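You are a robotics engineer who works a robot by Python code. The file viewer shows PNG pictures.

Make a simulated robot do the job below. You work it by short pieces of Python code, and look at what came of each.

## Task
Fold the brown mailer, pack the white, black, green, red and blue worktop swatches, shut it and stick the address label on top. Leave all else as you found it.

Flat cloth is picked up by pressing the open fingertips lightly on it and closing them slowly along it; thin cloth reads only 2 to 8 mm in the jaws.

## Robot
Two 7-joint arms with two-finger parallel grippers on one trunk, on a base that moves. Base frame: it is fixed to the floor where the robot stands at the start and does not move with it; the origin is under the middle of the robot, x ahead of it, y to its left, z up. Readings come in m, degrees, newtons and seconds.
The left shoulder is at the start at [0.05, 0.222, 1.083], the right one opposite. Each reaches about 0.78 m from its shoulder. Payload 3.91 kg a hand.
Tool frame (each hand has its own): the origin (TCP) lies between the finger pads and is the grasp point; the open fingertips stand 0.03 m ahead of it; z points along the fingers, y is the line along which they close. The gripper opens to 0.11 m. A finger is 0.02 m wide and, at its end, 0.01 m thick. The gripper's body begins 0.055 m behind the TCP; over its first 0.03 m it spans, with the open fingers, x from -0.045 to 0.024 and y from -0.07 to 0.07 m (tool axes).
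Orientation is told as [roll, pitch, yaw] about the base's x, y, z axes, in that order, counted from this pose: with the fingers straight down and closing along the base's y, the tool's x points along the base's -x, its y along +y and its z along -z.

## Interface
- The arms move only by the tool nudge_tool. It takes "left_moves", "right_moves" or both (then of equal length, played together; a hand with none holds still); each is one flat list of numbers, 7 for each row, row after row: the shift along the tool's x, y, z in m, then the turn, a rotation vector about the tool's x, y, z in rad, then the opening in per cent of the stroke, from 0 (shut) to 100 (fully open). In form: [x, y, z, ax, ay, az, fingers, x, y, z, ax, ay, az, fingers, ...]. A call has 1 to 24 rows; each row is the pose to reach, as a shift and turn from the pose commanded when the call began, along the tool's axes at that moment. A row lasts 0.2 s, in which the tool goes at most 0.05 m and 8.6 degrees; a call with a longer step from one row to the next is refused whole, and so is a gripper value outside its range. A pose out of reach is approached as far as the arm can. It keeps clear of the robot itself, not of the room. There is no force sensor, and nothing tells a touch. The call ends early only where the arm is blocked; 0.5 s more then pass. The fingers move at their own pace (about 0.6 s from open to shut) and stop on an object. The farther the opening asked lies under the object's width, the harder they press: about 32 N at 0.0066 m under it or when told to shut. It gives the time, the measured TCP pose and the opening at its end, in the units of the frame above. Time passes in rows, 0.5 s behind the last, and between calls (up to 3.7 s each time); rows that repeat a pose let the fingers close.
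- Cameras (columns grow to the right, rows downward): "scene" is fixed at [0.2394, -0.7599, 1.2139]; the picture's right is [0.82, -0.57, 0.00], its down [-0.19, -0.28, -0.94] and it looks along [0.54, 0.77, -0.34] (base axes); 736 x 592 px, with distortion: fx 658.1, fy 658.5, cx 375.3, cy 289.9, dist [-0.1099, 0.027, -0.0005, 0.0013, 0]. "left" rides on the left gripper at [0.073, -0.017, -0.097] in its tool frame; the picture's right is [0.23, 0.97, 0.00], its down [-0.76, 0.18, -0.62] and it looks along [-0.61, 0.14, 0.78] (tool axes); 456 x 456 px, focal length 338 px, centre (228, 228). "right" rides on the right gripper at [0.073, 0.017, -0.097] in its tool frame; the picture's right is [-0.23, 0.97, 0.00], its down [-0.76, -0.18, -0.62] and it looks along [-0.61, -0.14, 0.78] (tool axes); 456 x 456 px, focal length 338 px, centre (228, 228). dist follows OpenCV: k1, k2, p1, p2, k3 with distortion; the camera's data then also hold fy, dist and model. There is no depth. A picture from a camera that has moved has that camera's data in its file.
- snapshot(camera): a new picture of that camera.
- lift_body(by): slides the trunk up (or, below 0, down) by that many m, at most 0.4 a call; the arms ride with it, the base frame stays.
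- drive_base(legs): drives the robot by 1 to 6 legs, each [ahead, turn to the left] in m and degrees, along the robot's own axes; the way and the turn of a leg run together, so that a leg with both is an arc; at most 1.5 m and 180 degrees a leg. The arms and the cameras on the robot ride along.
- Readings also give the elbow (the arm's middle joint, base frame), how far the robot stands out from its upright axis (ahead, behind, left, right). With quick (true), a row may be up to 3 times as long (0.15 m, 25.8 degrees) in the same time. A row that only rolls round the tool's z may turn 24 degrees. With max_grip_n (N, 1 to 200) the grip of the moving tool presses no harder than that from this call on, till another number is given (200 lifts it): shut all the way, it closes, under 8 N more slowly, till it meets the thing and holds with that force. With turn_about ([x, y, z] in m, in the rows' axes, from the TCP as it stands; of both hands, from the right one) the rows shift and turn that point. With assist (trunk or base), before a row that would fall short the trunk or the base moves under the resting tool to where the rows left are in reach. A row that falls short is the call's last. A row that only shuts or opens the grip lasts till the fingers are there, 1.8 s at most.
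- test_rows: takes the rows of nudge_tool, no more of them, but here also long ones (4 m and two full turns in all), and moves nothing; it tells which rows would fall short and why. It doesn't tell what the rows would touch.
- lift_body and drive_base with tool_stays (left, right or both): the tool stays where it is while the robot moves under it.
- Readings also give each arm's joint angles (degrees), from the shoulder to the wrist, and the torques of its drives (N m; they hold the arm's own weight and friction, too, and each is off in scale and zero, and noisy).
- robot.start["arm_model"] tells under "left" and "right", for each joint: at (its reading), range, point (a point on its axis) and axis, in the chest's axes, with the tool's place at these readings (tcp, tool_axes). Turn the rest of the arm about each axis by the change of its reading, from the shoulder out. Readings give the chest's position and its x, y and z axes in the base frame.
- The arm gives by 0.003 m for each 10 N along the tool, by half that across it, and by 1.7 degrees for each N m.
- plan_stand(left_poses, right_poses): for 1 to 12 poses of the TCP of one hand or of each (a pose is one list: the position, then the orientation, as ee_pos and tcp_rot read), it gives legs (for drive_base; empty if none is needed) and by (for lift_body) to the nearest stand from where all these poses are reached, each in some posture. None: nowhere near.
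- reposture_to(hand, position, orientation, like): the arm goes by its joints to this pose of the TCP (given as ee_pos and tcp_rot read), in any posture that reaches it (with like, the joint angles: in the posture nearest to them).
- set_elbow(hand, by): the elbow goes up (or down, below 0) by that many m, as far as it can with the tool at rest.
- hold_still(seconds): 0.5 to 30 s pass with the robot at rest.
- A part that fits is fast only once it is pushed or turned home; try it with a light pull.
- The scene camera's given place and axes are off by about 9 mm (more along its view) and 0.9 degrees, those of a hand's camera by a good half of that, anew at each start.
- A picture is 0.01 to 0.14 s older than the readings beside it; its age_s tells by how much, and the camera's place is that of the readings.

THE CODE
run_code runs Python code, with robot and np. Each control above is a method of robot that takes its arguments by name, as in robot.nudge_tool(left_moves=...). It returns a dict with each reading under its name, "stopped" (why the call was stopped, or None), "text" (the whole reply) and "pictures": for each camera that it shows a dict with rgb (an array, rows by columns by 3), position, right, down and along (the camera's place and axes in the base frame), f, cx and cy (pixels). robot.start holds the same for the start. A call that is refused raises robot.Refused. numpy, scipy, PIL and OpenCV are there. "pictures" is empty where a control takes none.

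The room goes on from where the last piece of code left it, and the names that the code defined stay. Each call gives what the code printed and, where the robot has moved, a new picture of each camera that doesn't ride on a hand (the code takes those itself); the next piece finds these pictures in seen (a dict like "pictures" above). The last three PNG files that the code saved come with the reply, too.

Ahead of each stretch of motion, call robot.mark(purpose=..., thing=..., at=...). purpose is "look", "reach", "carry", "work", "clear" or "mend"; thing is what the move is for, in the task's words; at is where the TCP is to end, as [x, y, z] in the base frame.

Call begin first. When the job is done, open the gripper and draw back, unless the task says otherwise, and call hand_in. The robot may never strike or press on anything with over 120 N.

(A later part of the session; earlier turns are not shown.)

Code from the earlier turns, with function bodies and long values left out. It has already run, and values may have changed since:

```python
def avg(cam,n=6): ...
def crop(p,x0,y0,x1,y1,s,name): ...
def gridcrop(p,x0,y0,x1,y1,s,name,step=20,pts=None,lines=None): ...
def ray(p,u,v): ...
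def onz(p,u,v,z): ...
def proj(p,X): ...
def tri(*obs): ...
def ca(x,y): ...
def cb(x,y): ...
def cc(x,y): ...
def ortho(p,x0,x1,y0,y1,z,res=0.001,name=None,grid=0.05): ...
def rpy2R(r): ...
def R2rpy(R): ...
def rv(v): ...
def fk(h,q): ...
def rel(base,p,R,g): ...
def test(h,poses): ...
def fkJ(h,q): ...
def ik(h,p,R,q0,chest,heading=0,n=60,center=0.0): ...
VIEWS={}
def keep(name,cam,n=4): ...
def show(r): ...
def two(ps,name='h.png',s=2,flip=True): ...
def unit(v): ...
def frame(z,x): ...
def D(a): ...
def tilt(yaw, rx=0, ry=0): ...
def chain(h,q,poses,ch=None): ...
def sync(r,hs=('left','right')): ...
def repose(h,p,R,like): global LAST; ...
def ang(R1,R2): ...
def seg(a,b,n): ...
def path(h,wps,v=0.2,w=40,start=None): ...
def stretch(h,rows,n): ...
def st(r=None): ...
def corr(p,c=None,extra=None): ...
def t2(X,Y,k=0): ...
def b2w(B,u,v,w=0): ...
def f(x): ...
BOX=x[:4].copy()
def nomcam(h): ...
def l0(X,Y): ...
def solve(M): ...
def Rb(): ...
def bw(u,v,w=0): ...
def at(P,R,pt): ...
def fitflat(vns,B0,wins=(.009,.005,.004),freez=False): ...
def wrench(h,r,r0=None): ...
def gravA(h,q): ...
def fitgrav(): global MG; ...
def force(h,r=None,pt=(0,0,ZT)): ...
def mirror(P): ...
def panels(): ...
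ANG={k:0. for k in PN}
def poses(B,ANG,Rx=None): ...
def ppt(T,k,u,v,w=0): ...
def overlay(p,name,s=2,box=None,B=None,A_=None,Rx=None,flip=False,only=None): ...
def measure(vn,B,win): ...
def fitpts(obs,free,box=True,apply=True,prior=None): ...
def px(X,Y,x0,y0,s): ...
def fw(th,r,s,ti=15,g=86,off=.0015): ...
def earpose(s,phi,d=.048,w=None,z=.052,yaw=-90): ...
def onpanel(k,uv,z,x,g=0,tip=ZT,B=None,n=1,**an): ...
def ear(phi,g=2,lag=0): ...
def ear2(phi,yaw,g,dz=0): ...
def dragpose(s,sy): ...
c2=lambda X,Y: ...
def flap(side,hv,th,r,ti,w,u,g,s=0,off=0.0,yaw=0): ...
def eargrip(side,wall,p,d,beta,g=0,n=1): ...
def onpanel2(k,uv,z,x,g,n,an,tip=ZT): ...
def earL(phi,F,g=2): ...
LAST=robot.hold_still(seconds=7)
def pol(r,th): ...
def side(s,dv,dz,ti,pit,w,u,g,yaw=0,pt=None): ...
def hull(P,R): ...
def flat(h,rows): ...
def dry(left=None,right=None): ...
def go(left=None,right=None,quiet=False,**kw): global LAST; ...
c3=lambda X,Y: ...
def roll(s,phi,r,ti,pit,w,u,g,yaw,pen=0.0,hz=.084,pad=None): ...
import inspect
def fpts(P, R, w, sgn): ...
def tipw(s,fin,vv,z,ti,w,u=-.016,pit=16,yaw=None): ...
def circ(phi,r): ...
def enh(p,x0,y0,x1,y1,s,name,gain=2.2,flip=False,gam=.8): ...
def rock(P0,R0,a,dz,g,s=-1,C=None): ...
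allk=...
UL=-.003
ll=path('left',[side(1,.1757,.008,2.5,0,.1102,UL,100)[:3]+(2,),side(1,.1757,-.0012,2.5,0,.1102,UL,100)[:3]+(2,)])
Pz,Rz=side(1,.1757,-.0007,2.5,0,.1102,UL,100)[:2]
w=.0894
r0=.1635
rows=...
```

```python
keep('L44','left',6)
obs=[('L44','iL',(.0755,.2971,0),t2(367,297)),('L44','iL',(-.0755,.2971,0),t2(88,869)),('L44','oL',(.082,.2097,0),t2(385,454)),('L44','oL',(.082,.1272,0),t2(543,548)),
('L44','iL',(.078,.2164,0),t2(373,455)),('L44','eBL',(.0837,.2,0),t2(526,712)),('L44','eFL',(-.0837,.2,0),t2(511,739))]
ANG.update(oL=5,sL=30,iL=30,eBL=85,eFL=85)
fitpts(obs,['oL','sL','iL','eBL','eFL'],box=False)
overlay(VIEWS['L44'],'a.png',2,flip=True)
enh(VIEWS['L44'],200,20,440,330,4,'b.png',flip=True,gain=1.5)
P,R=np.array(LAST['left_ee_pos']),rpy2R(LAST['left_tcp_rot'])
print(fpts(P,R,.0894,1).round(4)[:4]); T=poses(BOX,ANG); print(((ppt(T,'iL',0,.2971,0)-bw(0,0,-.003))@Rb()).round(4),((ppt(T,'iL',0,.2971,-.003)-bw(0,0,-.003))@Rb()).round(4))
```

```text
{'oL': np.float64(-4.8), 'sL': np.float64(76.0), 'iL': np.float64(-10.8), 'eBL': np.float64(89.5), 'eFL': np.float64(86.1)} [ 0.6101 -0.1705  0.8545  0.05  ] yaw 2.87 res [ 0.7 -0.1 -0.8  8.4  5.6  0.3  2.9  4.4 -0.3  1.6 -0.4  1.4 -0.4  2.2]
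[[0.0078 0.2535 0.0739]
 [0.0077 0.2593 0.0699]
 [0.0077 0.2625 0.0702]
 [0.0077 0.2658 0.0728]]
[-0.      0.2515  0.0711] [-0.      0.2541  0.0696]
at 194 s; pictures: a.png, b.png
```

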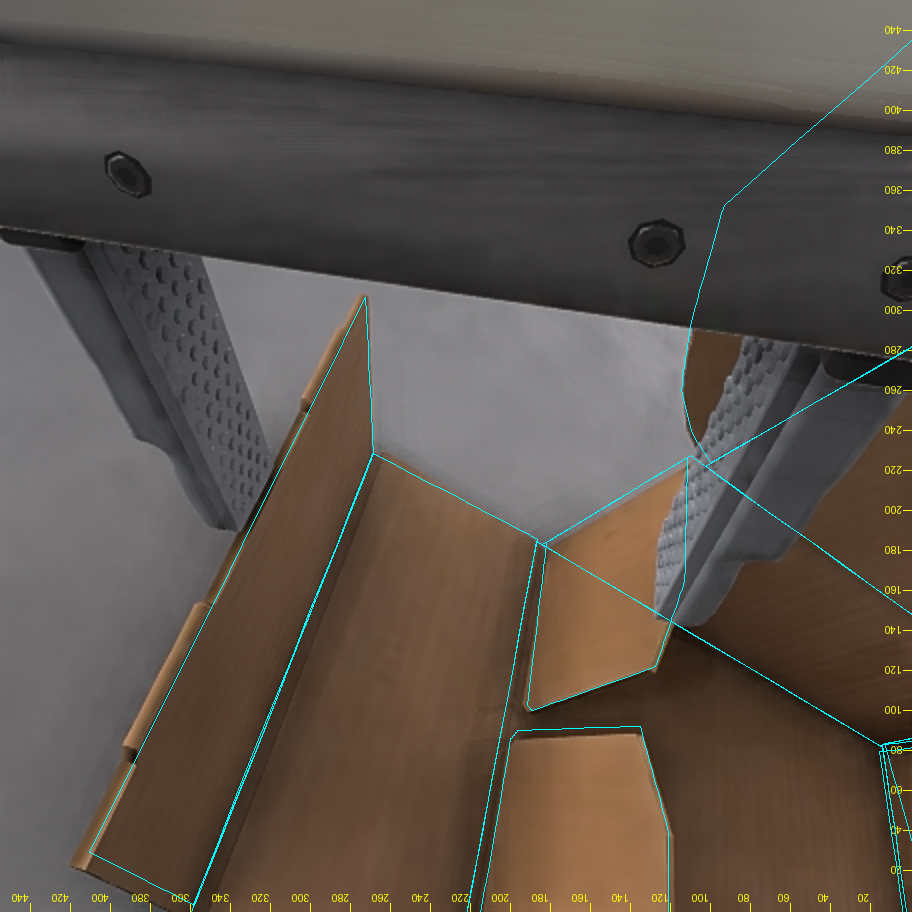

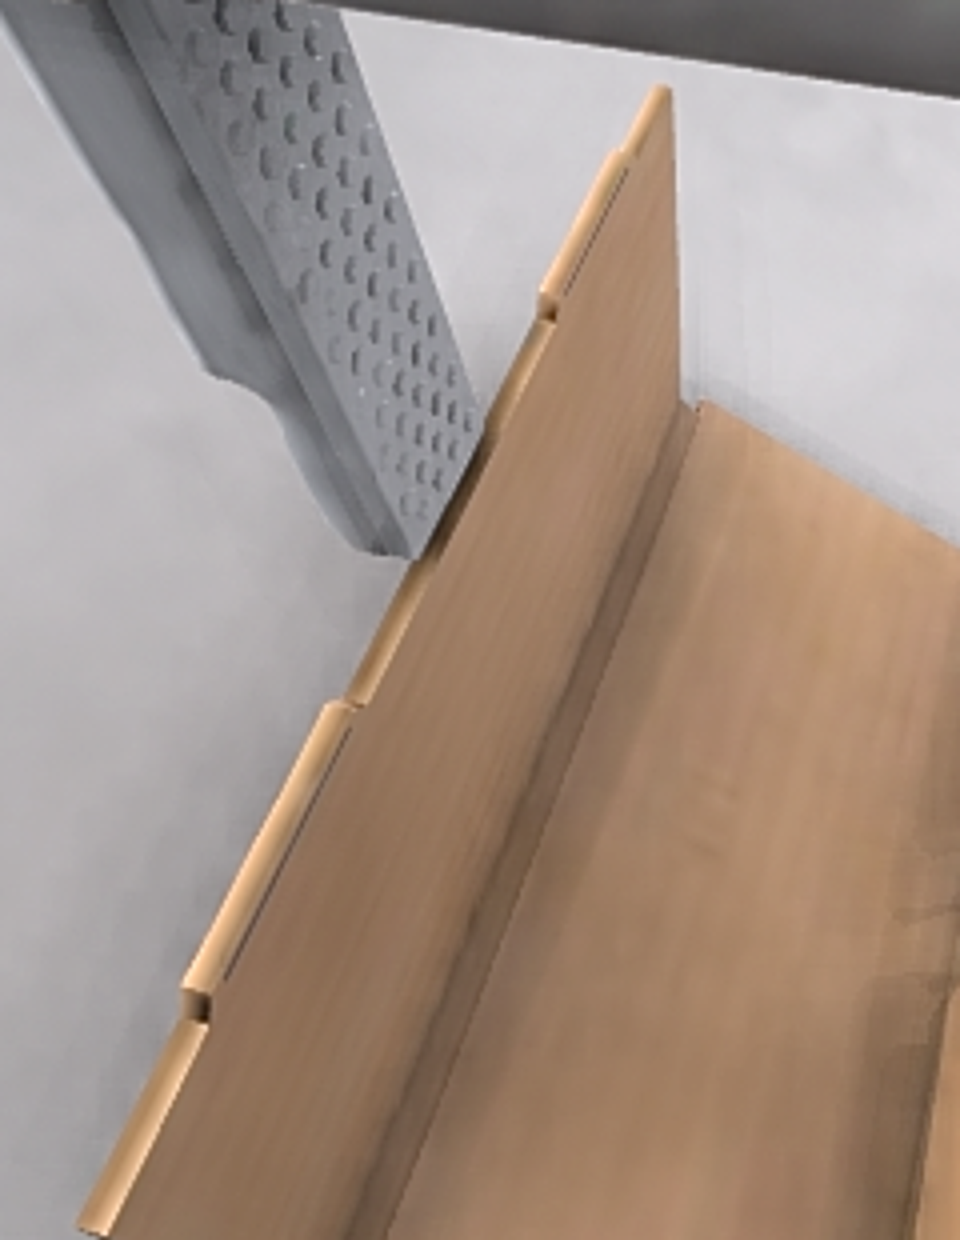

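```python
def rolltip(phi,r,ti,w,g=None,oL=0,pit=0):
    H=np.array(pol(.0825,oL))+[0,.0015]; t=H+np.array(pol(r,phi))
    return side(1,t[0],t[1],ti,pit,w,UL,w/.1102*100 if g is None else g)
w=.0885
rows=path('left',[rolltip(a,r,ti,w,80) for a,r,ti in [(70,.0852,35),(82,.0848,35),(94,.084,35),(106,.083,36),(117,.081,38),(126,.078,40),(133,.074,40)]])
for P,R,g in rows: print(fpts(P,R,w,-1)[:2,1:].round(3).tolist(),hull(P,R)[:,1].min().round(3))
if 'short' not in dry(left=rows):
    robot.mark(purpose='work',thing='brown mailer: left inner wall',at=rows[-1][0].round(3).tolist())
    go(left=rows,max_grip_n=200); print(force('left'),force('right'))
    keep('L45','left',3); keep('S45','scene',1); keep('R45','right',1); two([VIEWS['L45'],VIEWS['R45']])
```

```text
[[0.166, 0.132], [0.161, 0.136]] 0.193
[[0.149, 0.136], [0.143, 0.14]] 0.176
[[0.131, 0.136], [0.126, 0.14]] 0.158
[[0.115, 0.133], [0.11, 0.137]] 0.143
[[0.103, 0.128], [0.098, 0.132]] 0.134
[[0.096, 0.121], [0.091, 0.126]] 0.13
[[0.091, 0.113], [0.086, 0.117]] 0.125
dry 7 rows: every row is in reach
left [0.6005, -0.0291, 0.9565] [-39.9, -0.1, 2.8] w 0.0888 err mm [ 0.6 -1.6 -0.5] deg [ 0.1 -0.1 -0.1] q [94, 33, -91, 110, 102, -51, 76] tq [11.69, -0.7, 5.34, -0.48, 0.11, 0.63, 0.19]
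right [0.6001, -0.2991, 0.9145] [0.7, 16.2, -176.8] w 0.0091 err mm [ 0.1 -0.5  5.1] deg [ 0.3 -0.2 -0.3] q [105, 75, -104, 124, -99, 78, 47] tq [3.78, -3.58, 2.31, 1.17, 0.44, -0.52, -0.24]
t 196.1 chest [0.1978, -0.0002, 1.0853]
[-0.5 -0.9 -2.1] [  2.3   4.  -11. ]
at 196 s; pictures: scene, h.png
```

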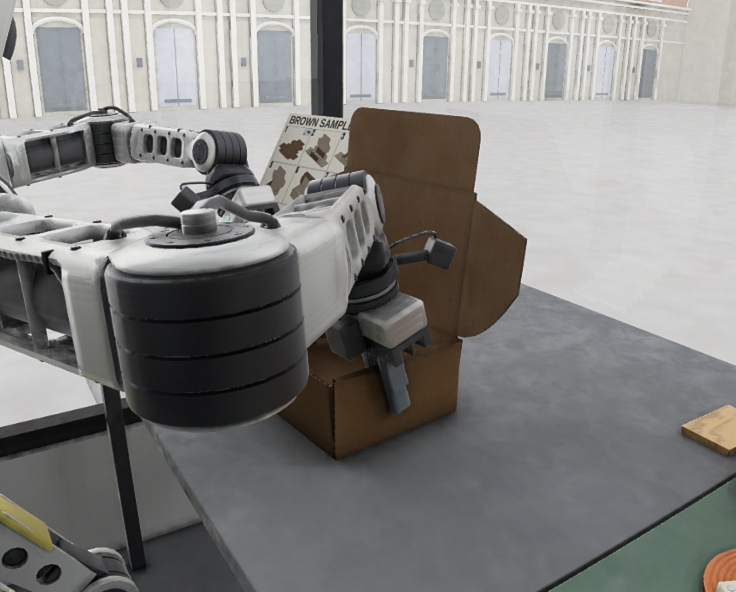

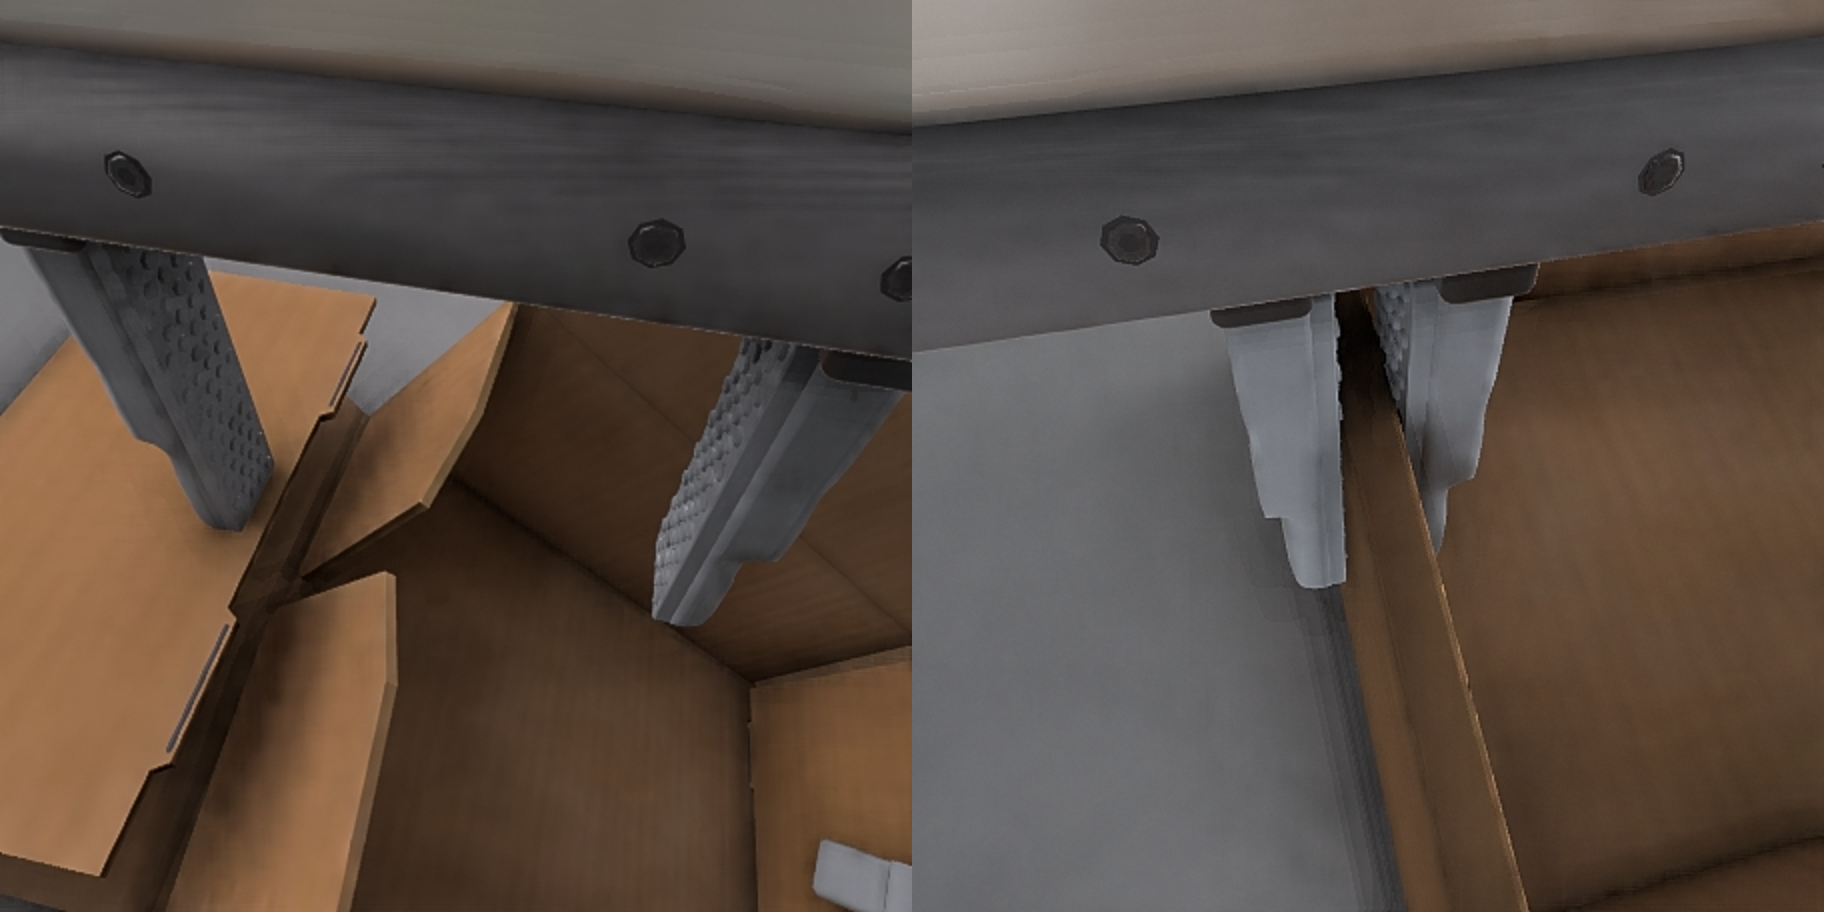

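```python
obs=[('L45','iL',(.0755,.2971,-.003),t2(374,297)),('L45','iL',(-.0755,.2971,-.003),t2(100,873)),('L45','iL',(.027,.2971,-.003),t2(319,417)),('L45','iL',(-.027,.2971,-.003),t2(229,607))]
ANG.update(oL=0,sL=90,iL=44)
fitpts(obs,['sL','iL'],box=False)
overlay(VIEWS['L45'],'a.png',2,flip=True)
enh(VIEWS['L45'],0,0,200,200,4,'b.png',flip=True,gain=2)
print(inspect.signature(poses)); T=poses(BOX,ANG)
for pt in [(0,.2164,0),(0,.2971,0),(0,.2971,-.003)]: print(((ppt(T,'iL',*pt)-bw(0,0,-.003))@Rb()-[0,.1272,0]).round(4))
```

```text
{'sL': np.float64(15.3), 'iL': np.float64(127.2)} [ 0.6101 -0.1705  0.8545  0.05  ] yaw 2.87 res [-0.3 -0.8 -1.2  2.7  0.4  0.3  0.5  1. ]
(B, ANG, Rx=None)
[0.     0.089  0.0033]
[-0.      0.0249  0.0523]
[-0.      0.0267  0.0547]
at 196 s; pictures: a.png, b.png
```

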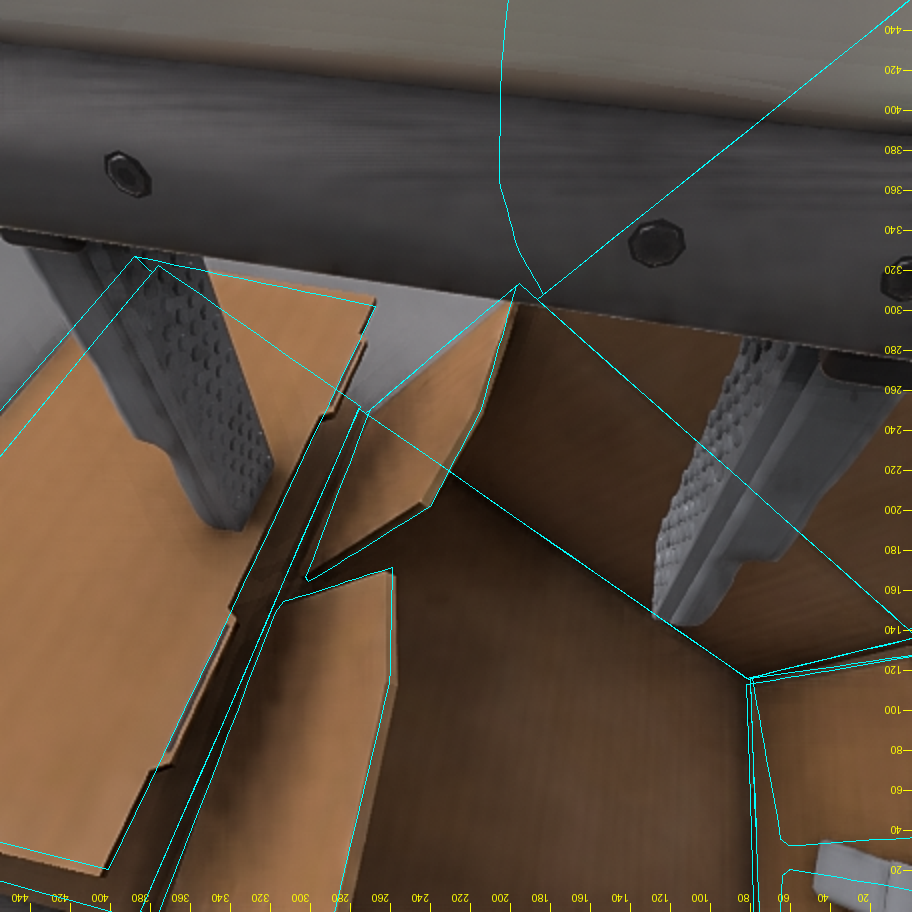

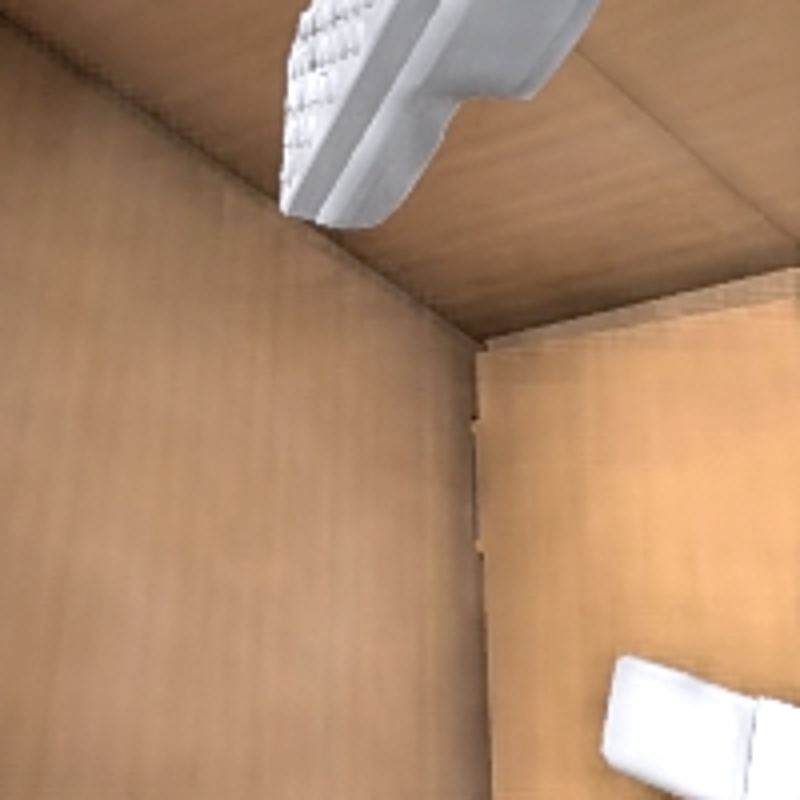

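```python
def tip2(phi,r,ti,w,g=None):
    t=np.array([.088,.003])+np.array(pol(r,phi)); return side(1,t[0]+.0015,t[1],ti,0,w,UL,w/.1102*100 if g is None else g)
def hold2(oL,psi,g,Rh=.0875,r=.033):
    t=np.array(pol(Rh,oL))+[0,.0025]+np.array(pol(r,psi)); return side(1,t[0],t[1],90-psi,0,0,UL,g)
wps=[tip2(*a) for a in [(130,.068,34,.080),(118,.060,27,.068),(107,.052,20,.056),(97,.044,13,.044),(86,.038,6,.034)]]+[hold2(0,91,22),hold2(0,91,0)]
rows=path('left',wps)
lift=[hold2(o,p,0) for o,p in [(5,92),(13,94),(23,96),(34,99),(45,102),(56,105),(66,108),(76,111)]]
for P,R,g in rows: print(fpts(P,R,g*.001102,-1)[:2,1:].round(3).tolist(),hull(P,R)[:,1].min().round(3))
t=dry(left=rows+path('left',lift,start=rows[-1]))
if 'short' not in t:
    robot.mark(purpose='reach',thing='brown mailer: left inner wall',at=rows[-1][0].round(3).tolist())
    go(left=rows+[rows[-1]],max_grip_n=15); print(force('left'),force('right'))
    keep('L46','left',3); keep('R46','right',1); two([VIEWS['L46'],VIEWS['R46']])
```

```text
[[0.107, 0.1], [0.101, 0.104]] 0.128
[[0.128, 0.087], [0.122, 0.09]] 0.134
[[0.149, 0.072], [0.142, 0.074]] 0.138
[[0.168, 0.057], [0.162, 0.058]] 0.14
[[0.186, 0.044], [0.179, 0.045]] 0.142
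[[0.202, 0.035], [0.195, 0.035]] 0.142
[[0.214, 0.035], [0.207, 0.035]] 0.142
dry 15 rows: every row is in reach
left [0.5966, 0.0412, 0.9144] [0.9, -0.1, 2.7] w 0.0024 err mm [ 0.2 -1.5 -0.6] deg [-0.1 -0.1 -0.2] q [105, 22, -104, 103, 102, -80, 82] tq [12.87, 0.22, 5.56, -2.22, -0.3, 0.13, 0.2]
right [0.6002, -0.2989, 0.9145] [0.6, 16.3, -176.8] w 0.0091 err mm [ 0.2 -0.3  5.1] deg [ 0.4 -0.3 -0.3] q [105, 75, -104, 124, -99, 78, 47] tq [3.45, -4.02, 2.5, 0.86, 0.31, -0.41, -0.22]
t 201.3 chest [0.198, 0.0003, 1.0853]
[ 0.9 -0.2  0.5] [  2.6   3.4 -11.1]
at 201 s; pictures: scene, h.png
```

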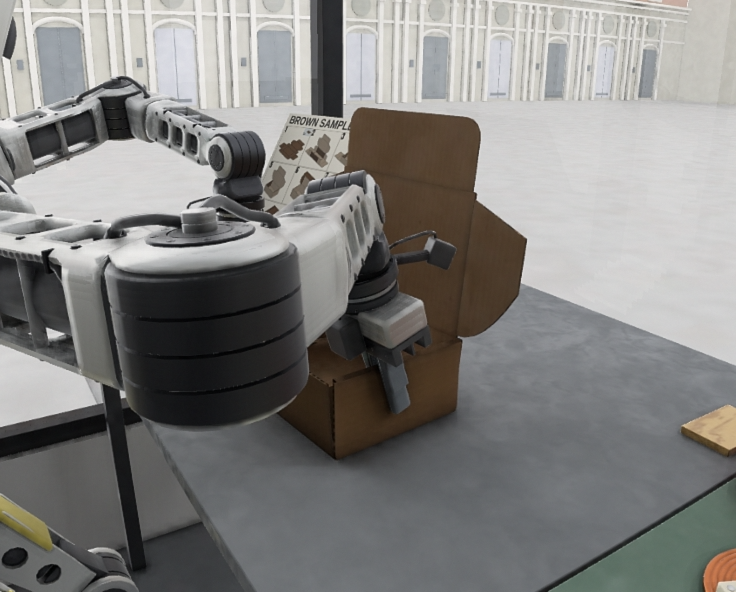

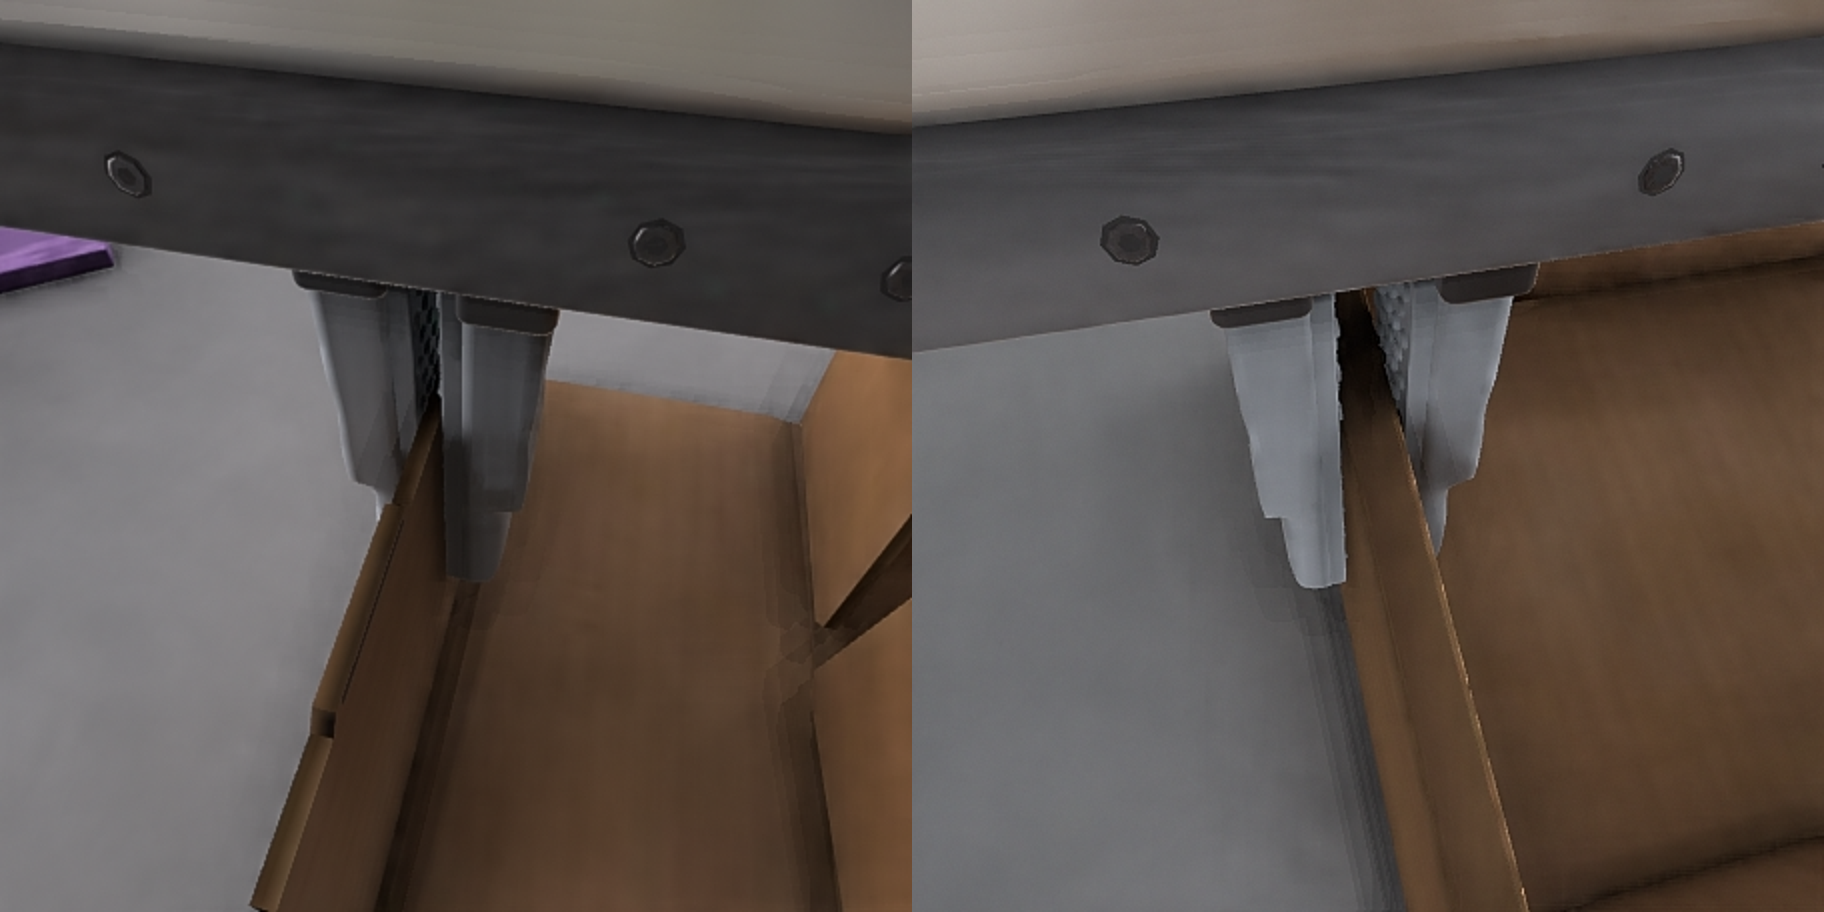

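```python
lift=path('left',[hold2(o,p,0) for o,p in [(5,92),(13,94),(24,97),(36,100),(48,104),(60,108),(71,112),(80,115),(86,117),(88,118),(88,118),(88,118)]])
back=[side(1,dv,dz,ti,0,w,UL,w/.1102*100) for dv,dz,ti,w in [(-.006,.121,-27,.02),(.012,.122,-19,.04),(.035,.119,-10.6,.06),(.058,.111,-2.2,.08),(.078,.098,6.2,.095),(.092,.081,14.6,.105),(.101,.062,23,.1102),(.104,.044,31,.1102),(.103,.029,38.5,.1102),(.100,.018,45,.1102)]]
back=path('left',back,start=lift[-1]); print(len(lift),len(back))
for P,R,g in back: print(fpts(P,R,g*.001102,-1)[:2,1:].round(3).tolist(),hull(P,R)[:,1].min().round(3),hull(P,R)[:,2].min().round(3))
t=dry(left=lift+back)
if 'short' not in t:
    robot.mark(purpose='work',thing='brown mailer: left side wall',at=lift[-1][0].round(3).tolist())
    go(left=lift,max_grip_n=20); print(force('left'),force('right'))
    keep('L47','left',1); keep('R47','right',1); two([VIEWS['L47'],VIEWS['R47']])
```

```text
12 10
[[0.103, 0.112], [0.097, 0.109]] -0.008 0.159
[[0.101, 0.109], [0.095, 0.107]] 0.012 0.171
[[0.103, 0.108], [0.096, 0.107]] 0.04 0.182
[[0.105, 0.108], [0.098, 0.108]] 0.07 0.19
[[0.111, 0.108], [0.104, 0.109]] 0.097 0.178
[[0.118, 0.107], [0.111, 0.109]] 0.122 0.157
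[[0.127, 0.105], [0.12, 0.108]] 0.145 0.133
[[0.137, 0.101], [0.131, 0.104]] 0.167 0.107
[[0.144, 0.098], [0.138, 0.102]] 0.184 0.085
[[0.149, 0.096], [0.144, 0.101]] 0.197 0.066
dry 22 rows: every row is in reach
left [0.6002, -0.0687, 0.9961] [28.0, 0.5, 3.0] w 0.0024 err mm [-1.8  0.5  0.8] deg [-0.   0.5  0.1] q [112, -18, -104, 59, 112, -111, 75] tq [13.12, 2.4, 4.13, -2.96, -0.38, 0.04, 0.08]
right [0.6016, -0.2982, 0.9158] [0.7, 16.3, -176.6] w 0.0091 err mm [1.6 0.4 6.4] deg [ 0.3 -0.3 -0.1] q [105, 75, -104, 124, -99, 78, 47] tq [3.52, -3.1, 2.06, 0.27, 0.12, 0.09, -0.22]
t 203.8 chest [0.1984, 0.0005, 1.0829]
[ 0.9 -3.2  1.6] [  1.9   0.9 -11.1]
at 204 s; pictures: scene, h.png
```

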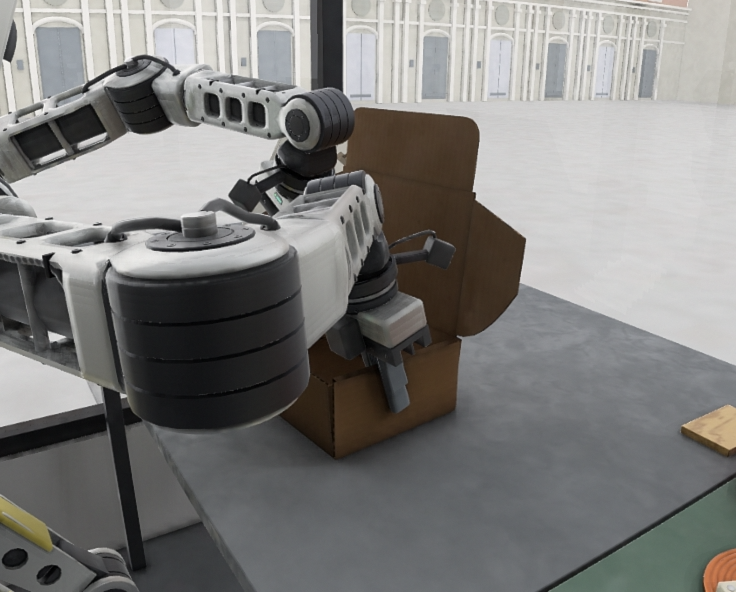

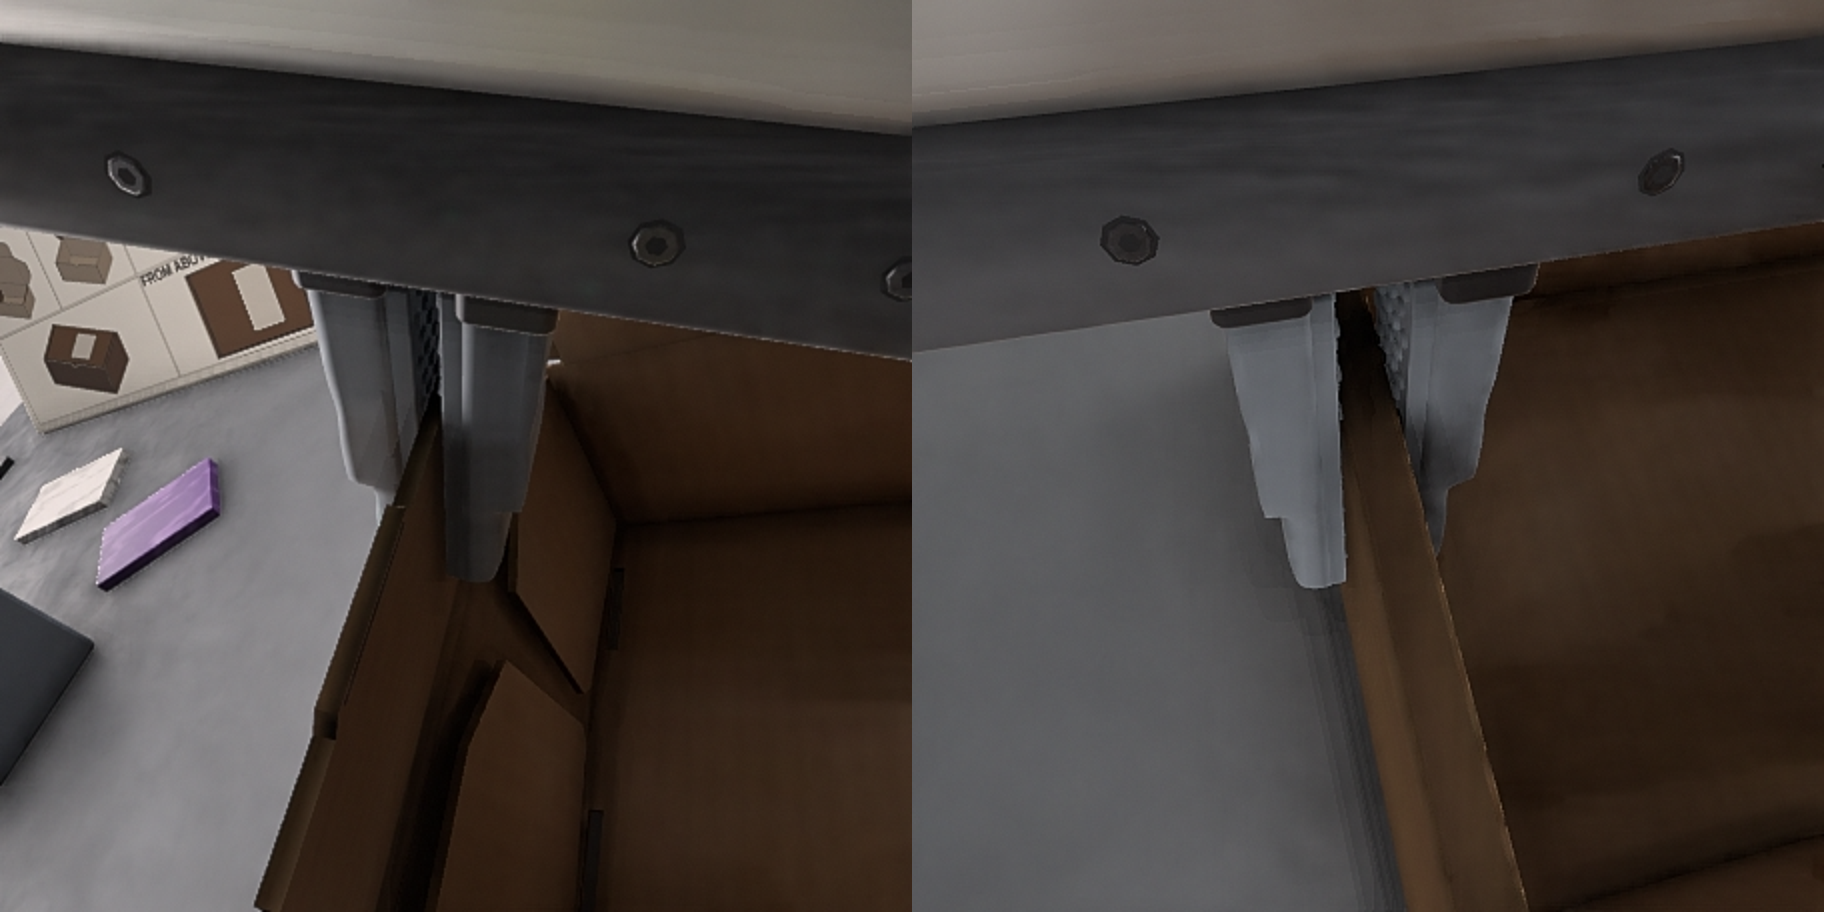

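```python
robot.mark(purpose='reach',thing='brown mailer: left side wall',at=back[-1][0].round(3).tolist())
go(left=back,max_grip_n=200); print(force('left'),force('right'))
keep('L48','left',3); keep('S48','scene',1); two([VIEWS['L48']])
```

```text
left [0.5979, 0.0377, 0.9268] [-44.9, -0.1, 2.8] w 0.1099 err mm [ 1.2  0.6 -1.5] deg [ 0.1 -0.1 -0.1] q [86, 48, -90, 115, 105, -47, 63] tq [12.09, 0.01, 5.85, 0.08, 0.26, 0.68, 0.2]
right [0.6016, -0.2981, 0.9158] [0.7, 16.3, -176.6] w 0.0091 err mm [1.6 0.5 6.4] deg [ 0.3 -0.3 -0.1] q [105, 75, -104, 124, -99, 78, 47] tq [3.74, -2.93, 1.9, 0.42, 0.04, 0.24, -0.17]
t 206.3 chest [0.198, 0.0009, 1.0837]
[-0.8  1.3  0.8] [  1.4   0.3 -10.8]
at 206 s; pictures: scene, h.png
```

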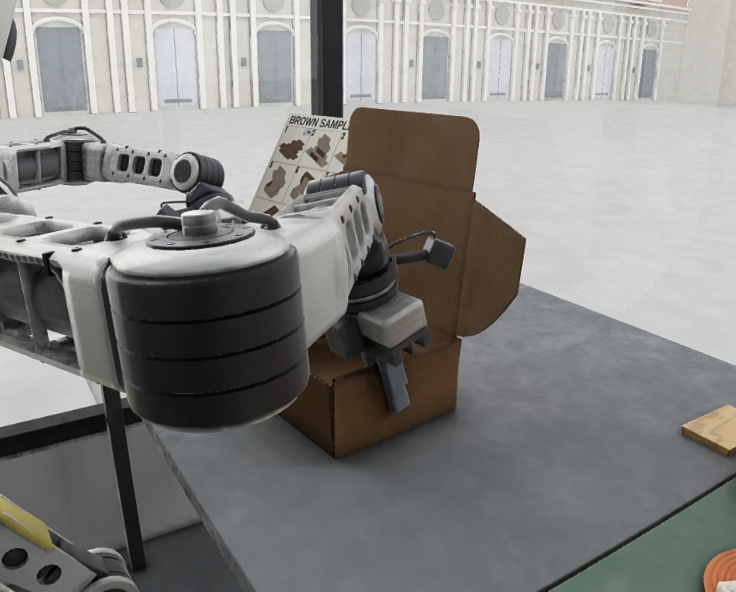

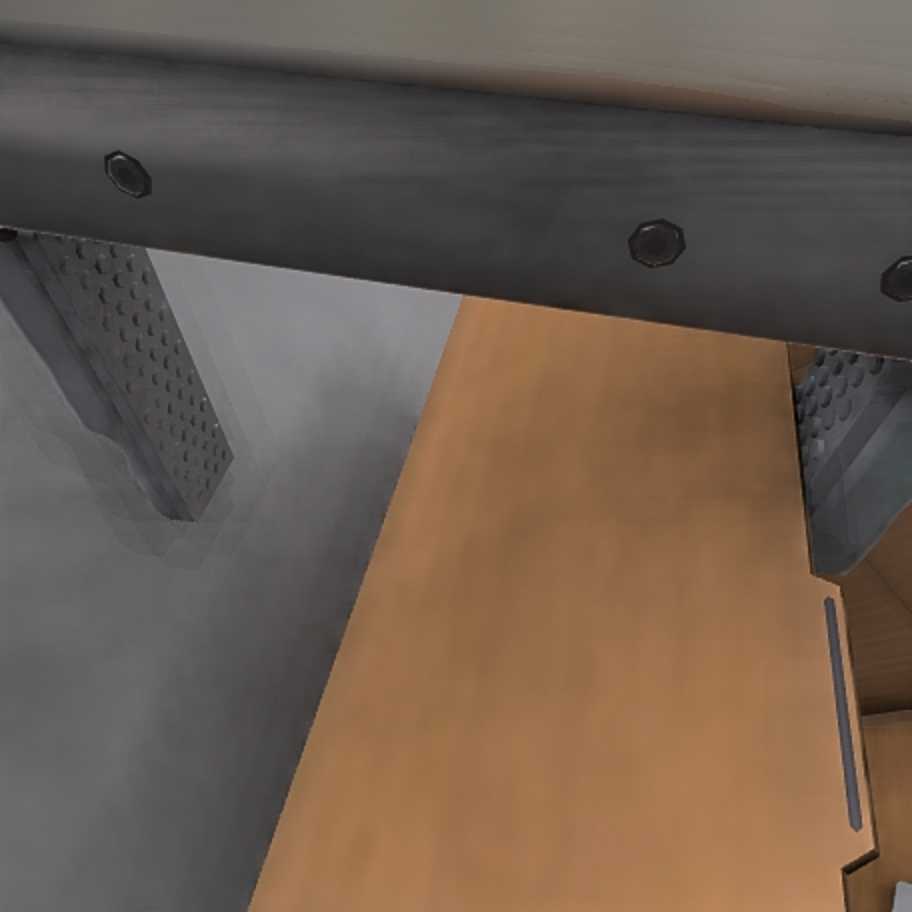

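```python
q=corr(VIEWS['L48'])
def uvz(P): return (np.array(P)-bw(0,0,-.003))@Rb()-[0,.1272,0]
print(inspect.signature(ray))
def rayb(q,X,Y):
    d=ray(q,*t2(X,Y)); d=d[1] if isinstance(d,tuple) else d
    return uvz(q['position']),Rb().T@np.ravel(d)
# fold line: intersect with the cylinder about the base crease
for X,Y in[(464,296),(355,604),(247,910)]:
    o,d=rayb(q,X,Y); t=np.linspace(.05,.3,2501); P=o+t[:,None]*d; rr_=np.hypot(P[:,1],P[:,2]-.0015); i=np.argmax(rr_<.0885); print(P[i].round(4),np.degrees(np.arctan2(P[i,2]-.0015,P[i,1])).round(1))
for X,Y,u in[(812,574,-.027),(843,873,-.06)]:
    o,d=rayb(q,X,Y); t=(u-o[0])/d[0]; print((o+t*d).round(4))
P,R=np.array(LAST['left_ee_pos']),rpy2R(LAST['left_tcp_rot'])
print(fpts(P,R,.11,-1)[0]-[0,.1272,0],fpts(P,R,.11,1)[0]-[0,.1272,0])
```

```text
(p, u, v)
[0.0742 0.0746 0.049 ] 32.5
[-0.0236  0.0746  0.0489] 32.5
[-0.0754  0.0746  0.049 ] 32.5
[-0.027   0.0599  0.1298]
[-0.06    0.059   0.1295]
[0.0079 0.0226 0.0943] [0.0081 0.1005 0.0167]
at 206 s; pictures: none, as the robot has not moved
```

```python
def OI(O,I):
    d=np.array(I)-np.array(O); w=np.hypot(*d); ti=np.degrees(np.arctan2(d[1],-d[0]))
    return side(1,O[0],O[1],ti,0,w,UL,w/.1102*100)
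wps=[side(1,.080,.022,45,0,.1102,UL,100)]+[side(1,*pol(r,th),ti,0,.1102,UL,100) for r,th,ti in [(.072,28,45),(.071,44,45),(.070,60,45),(.069,74,45)]]
wps+=[side(1,.008,.068,45,0,.098,UL,89),side(1,.003,.068,44,0,.082,UL,74.4)]
wps+=[OI((.0025,z),I) for z,I in [(.068,(-.053,.112)),(.068,(-.057,.103)),(.068,(-.060,.094)),(.068,(-.061,.085)),(.067,(-.061,.075)),(.066,(-.060,.067)),(.060,(-.0575,.060))]]
rows=path('left',wps); print(len(rows))
for P,R,g in rows: print(round(g,1),(fpts(P,R,g*.001102,-1)[0,1:]-[.1272,0]).round(3).tolist(),hull(P,R)[:,1].min().round(3))
if 'short' not in dry(left=rows):
    robot.mark(purpose='work',thing='brown mailer: left side wall and inner wall',at=rows[-1][0].round(3).tolist())
    go(left=rows); print(force('left'),force('right'))
    keep('L49','left',2); keep('R49','right',1); two([VIEWS['L49'],VIEWS['R49']])
```

```text
14
100.0 [0.002, 0.1] 0.177
100.0 [-0.014, 0.112] 0.161
100.0 [-0.027, 0.127] 0.149
100.0 [-0.043, 0.139] 0.132
100.0 [-0.059, 0.144] 0.116
89.0 [-0.061, 0.137] 0.11
74.4 [-0.056, 0.125] 0.108
64.3 [-0.053, 0.112] 0.099
62.6 [-0.057, 0.103] 0.082
61.4 [-0.06, 0.094] 0.066
59.7 [-0.061, 0.085] 0.052
58.1 [-0.061, 0.075] 0.039
56.7 [-0.06, 0.067] 0.03
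54.4 [-0.057, 0.06] 0.03
dry 14 rows: every row is in reach
left [0.6022, -0.0724, 0.9377] [-0.1, 0.1, 2.8] w 0.0596 err mm [ 0.1 -1.3 -1.8] deg [-0.1  0.1 -0.1] q [106, 1, -100, 84, 108, -82, 83] tq [12.88, 0.06, 4.46, -1.94, -0.03, 0.15, 0.19]
right [0.6017, -0.2984, 0.9158] [0.7, 16.3, -176.6] w 0.0091 err mm [1.7 0.2 6.4] deg [ 0.3 -0.3 -0.1] q [106, 75, -104, 124, -99, 77, 47] tq [3.45, -3.35, 2.06, 0.2, 0.26, 0.07, -0.2]
t 209.5 chest [0.198, 0.0009, 1.0838]
[-0.4 -0.6 -1.8] [  1.6   1.2 -11.3]
at 209 s; pictures: scene, h.png
```

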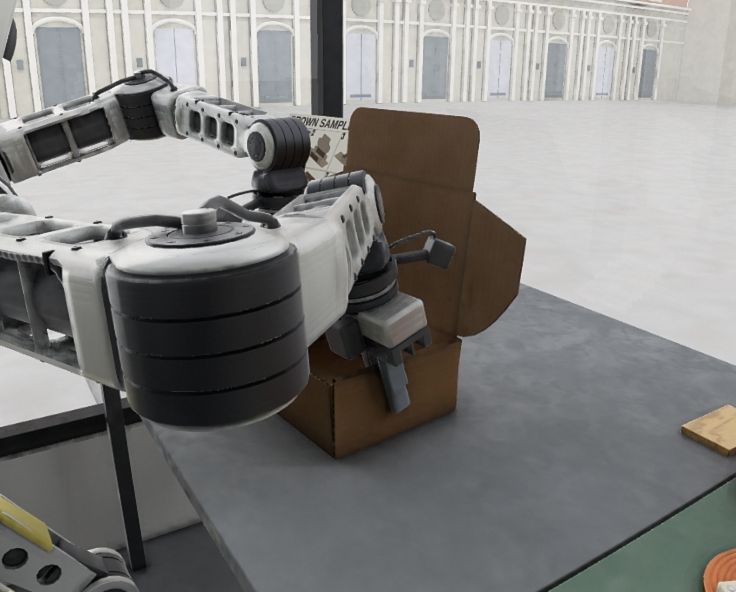

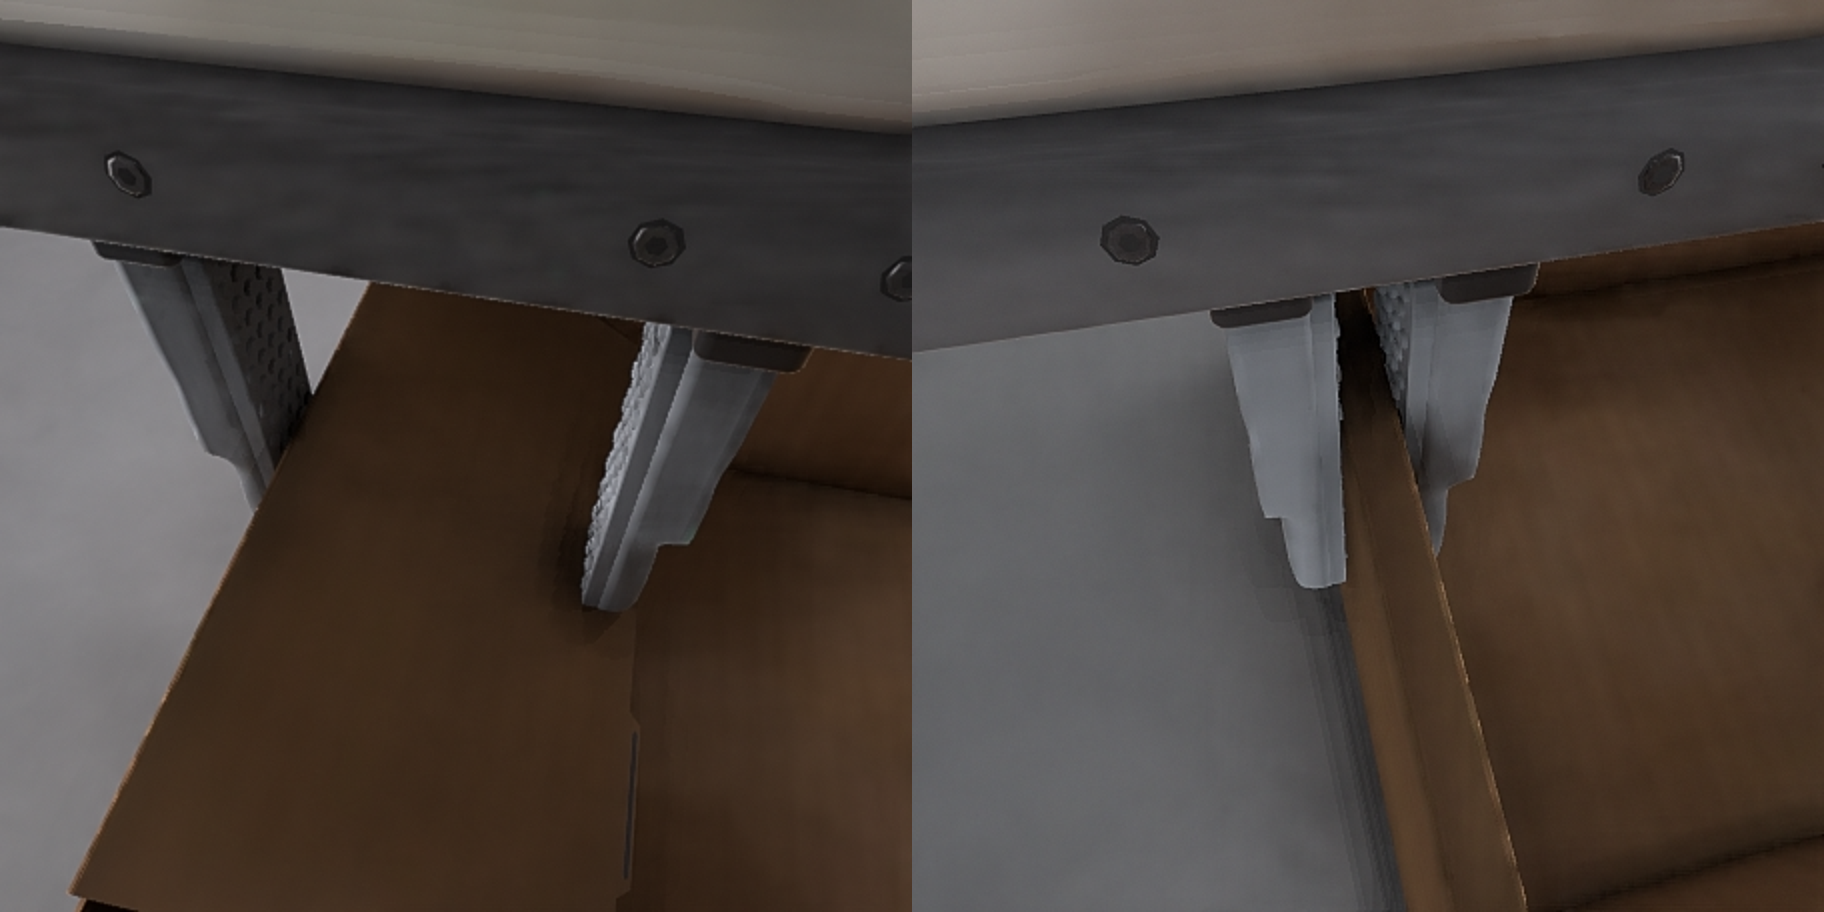

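```python
rows=path('left',[side(1,.0025,z,ti,0,w,UL,w/.1102*100) for w,z,ti in [(.054,.054,0),(.048,.048,0),(.042,.043,0),(.036,.039,0),(.030,.037,0),(.024,.036,0),(.018,.0365,0),(.013,.037,0)]])
rows+=[(rows[-1][0]+Rb()[:,1]*.0015,rows[-1][1],5)]*2
robot.mark(purpose='work',thing='brown mailer: left inner wall',at=rows[-1][0].round(3).tolist())
r=go(left=rows); print(force('left'),force('right')); print([ (k,r[k]) for k in r if k not in allk and k!='pictures'])
keep('L50','left',3); keep('R50','right',1); enh(VIEWS['L50'],0,0,456,456,2,'a.png',flip=True,gain=1.8)
```

```text
left [0.6017, -0.0493, 0.9158] [-0.2, -0.1, 2.9] w 0.0087 err mm [ 0.9 -3.2 -0.7] deg [-0.2 -0.1  0. ] q [106, 5, -103, 89, 106, -78, 84] tq [13.36, 1.18, 4.44, -2.32, 0.19, -0.99, 0.17]
right [0.6017, -0.298, 0.9158] [0.7, 16.4, -176.5] w 0.0091 err mm [1.7 0.6 6.4] deg [ 0.4 -0.4 -0. ] q [106, 75, -104, 124, -98, 78, 47] tq [3.65, -2.51, 2.01, -0.01, 0.1, 0.27, -0.27]
t 211.9 chest [0.1984, -0.0004, 1.0812]
[-1.7  4.4  2.2] [  1.4  -0.  -10.8]
[]
at 212 s; pictures: scene, a.png
```

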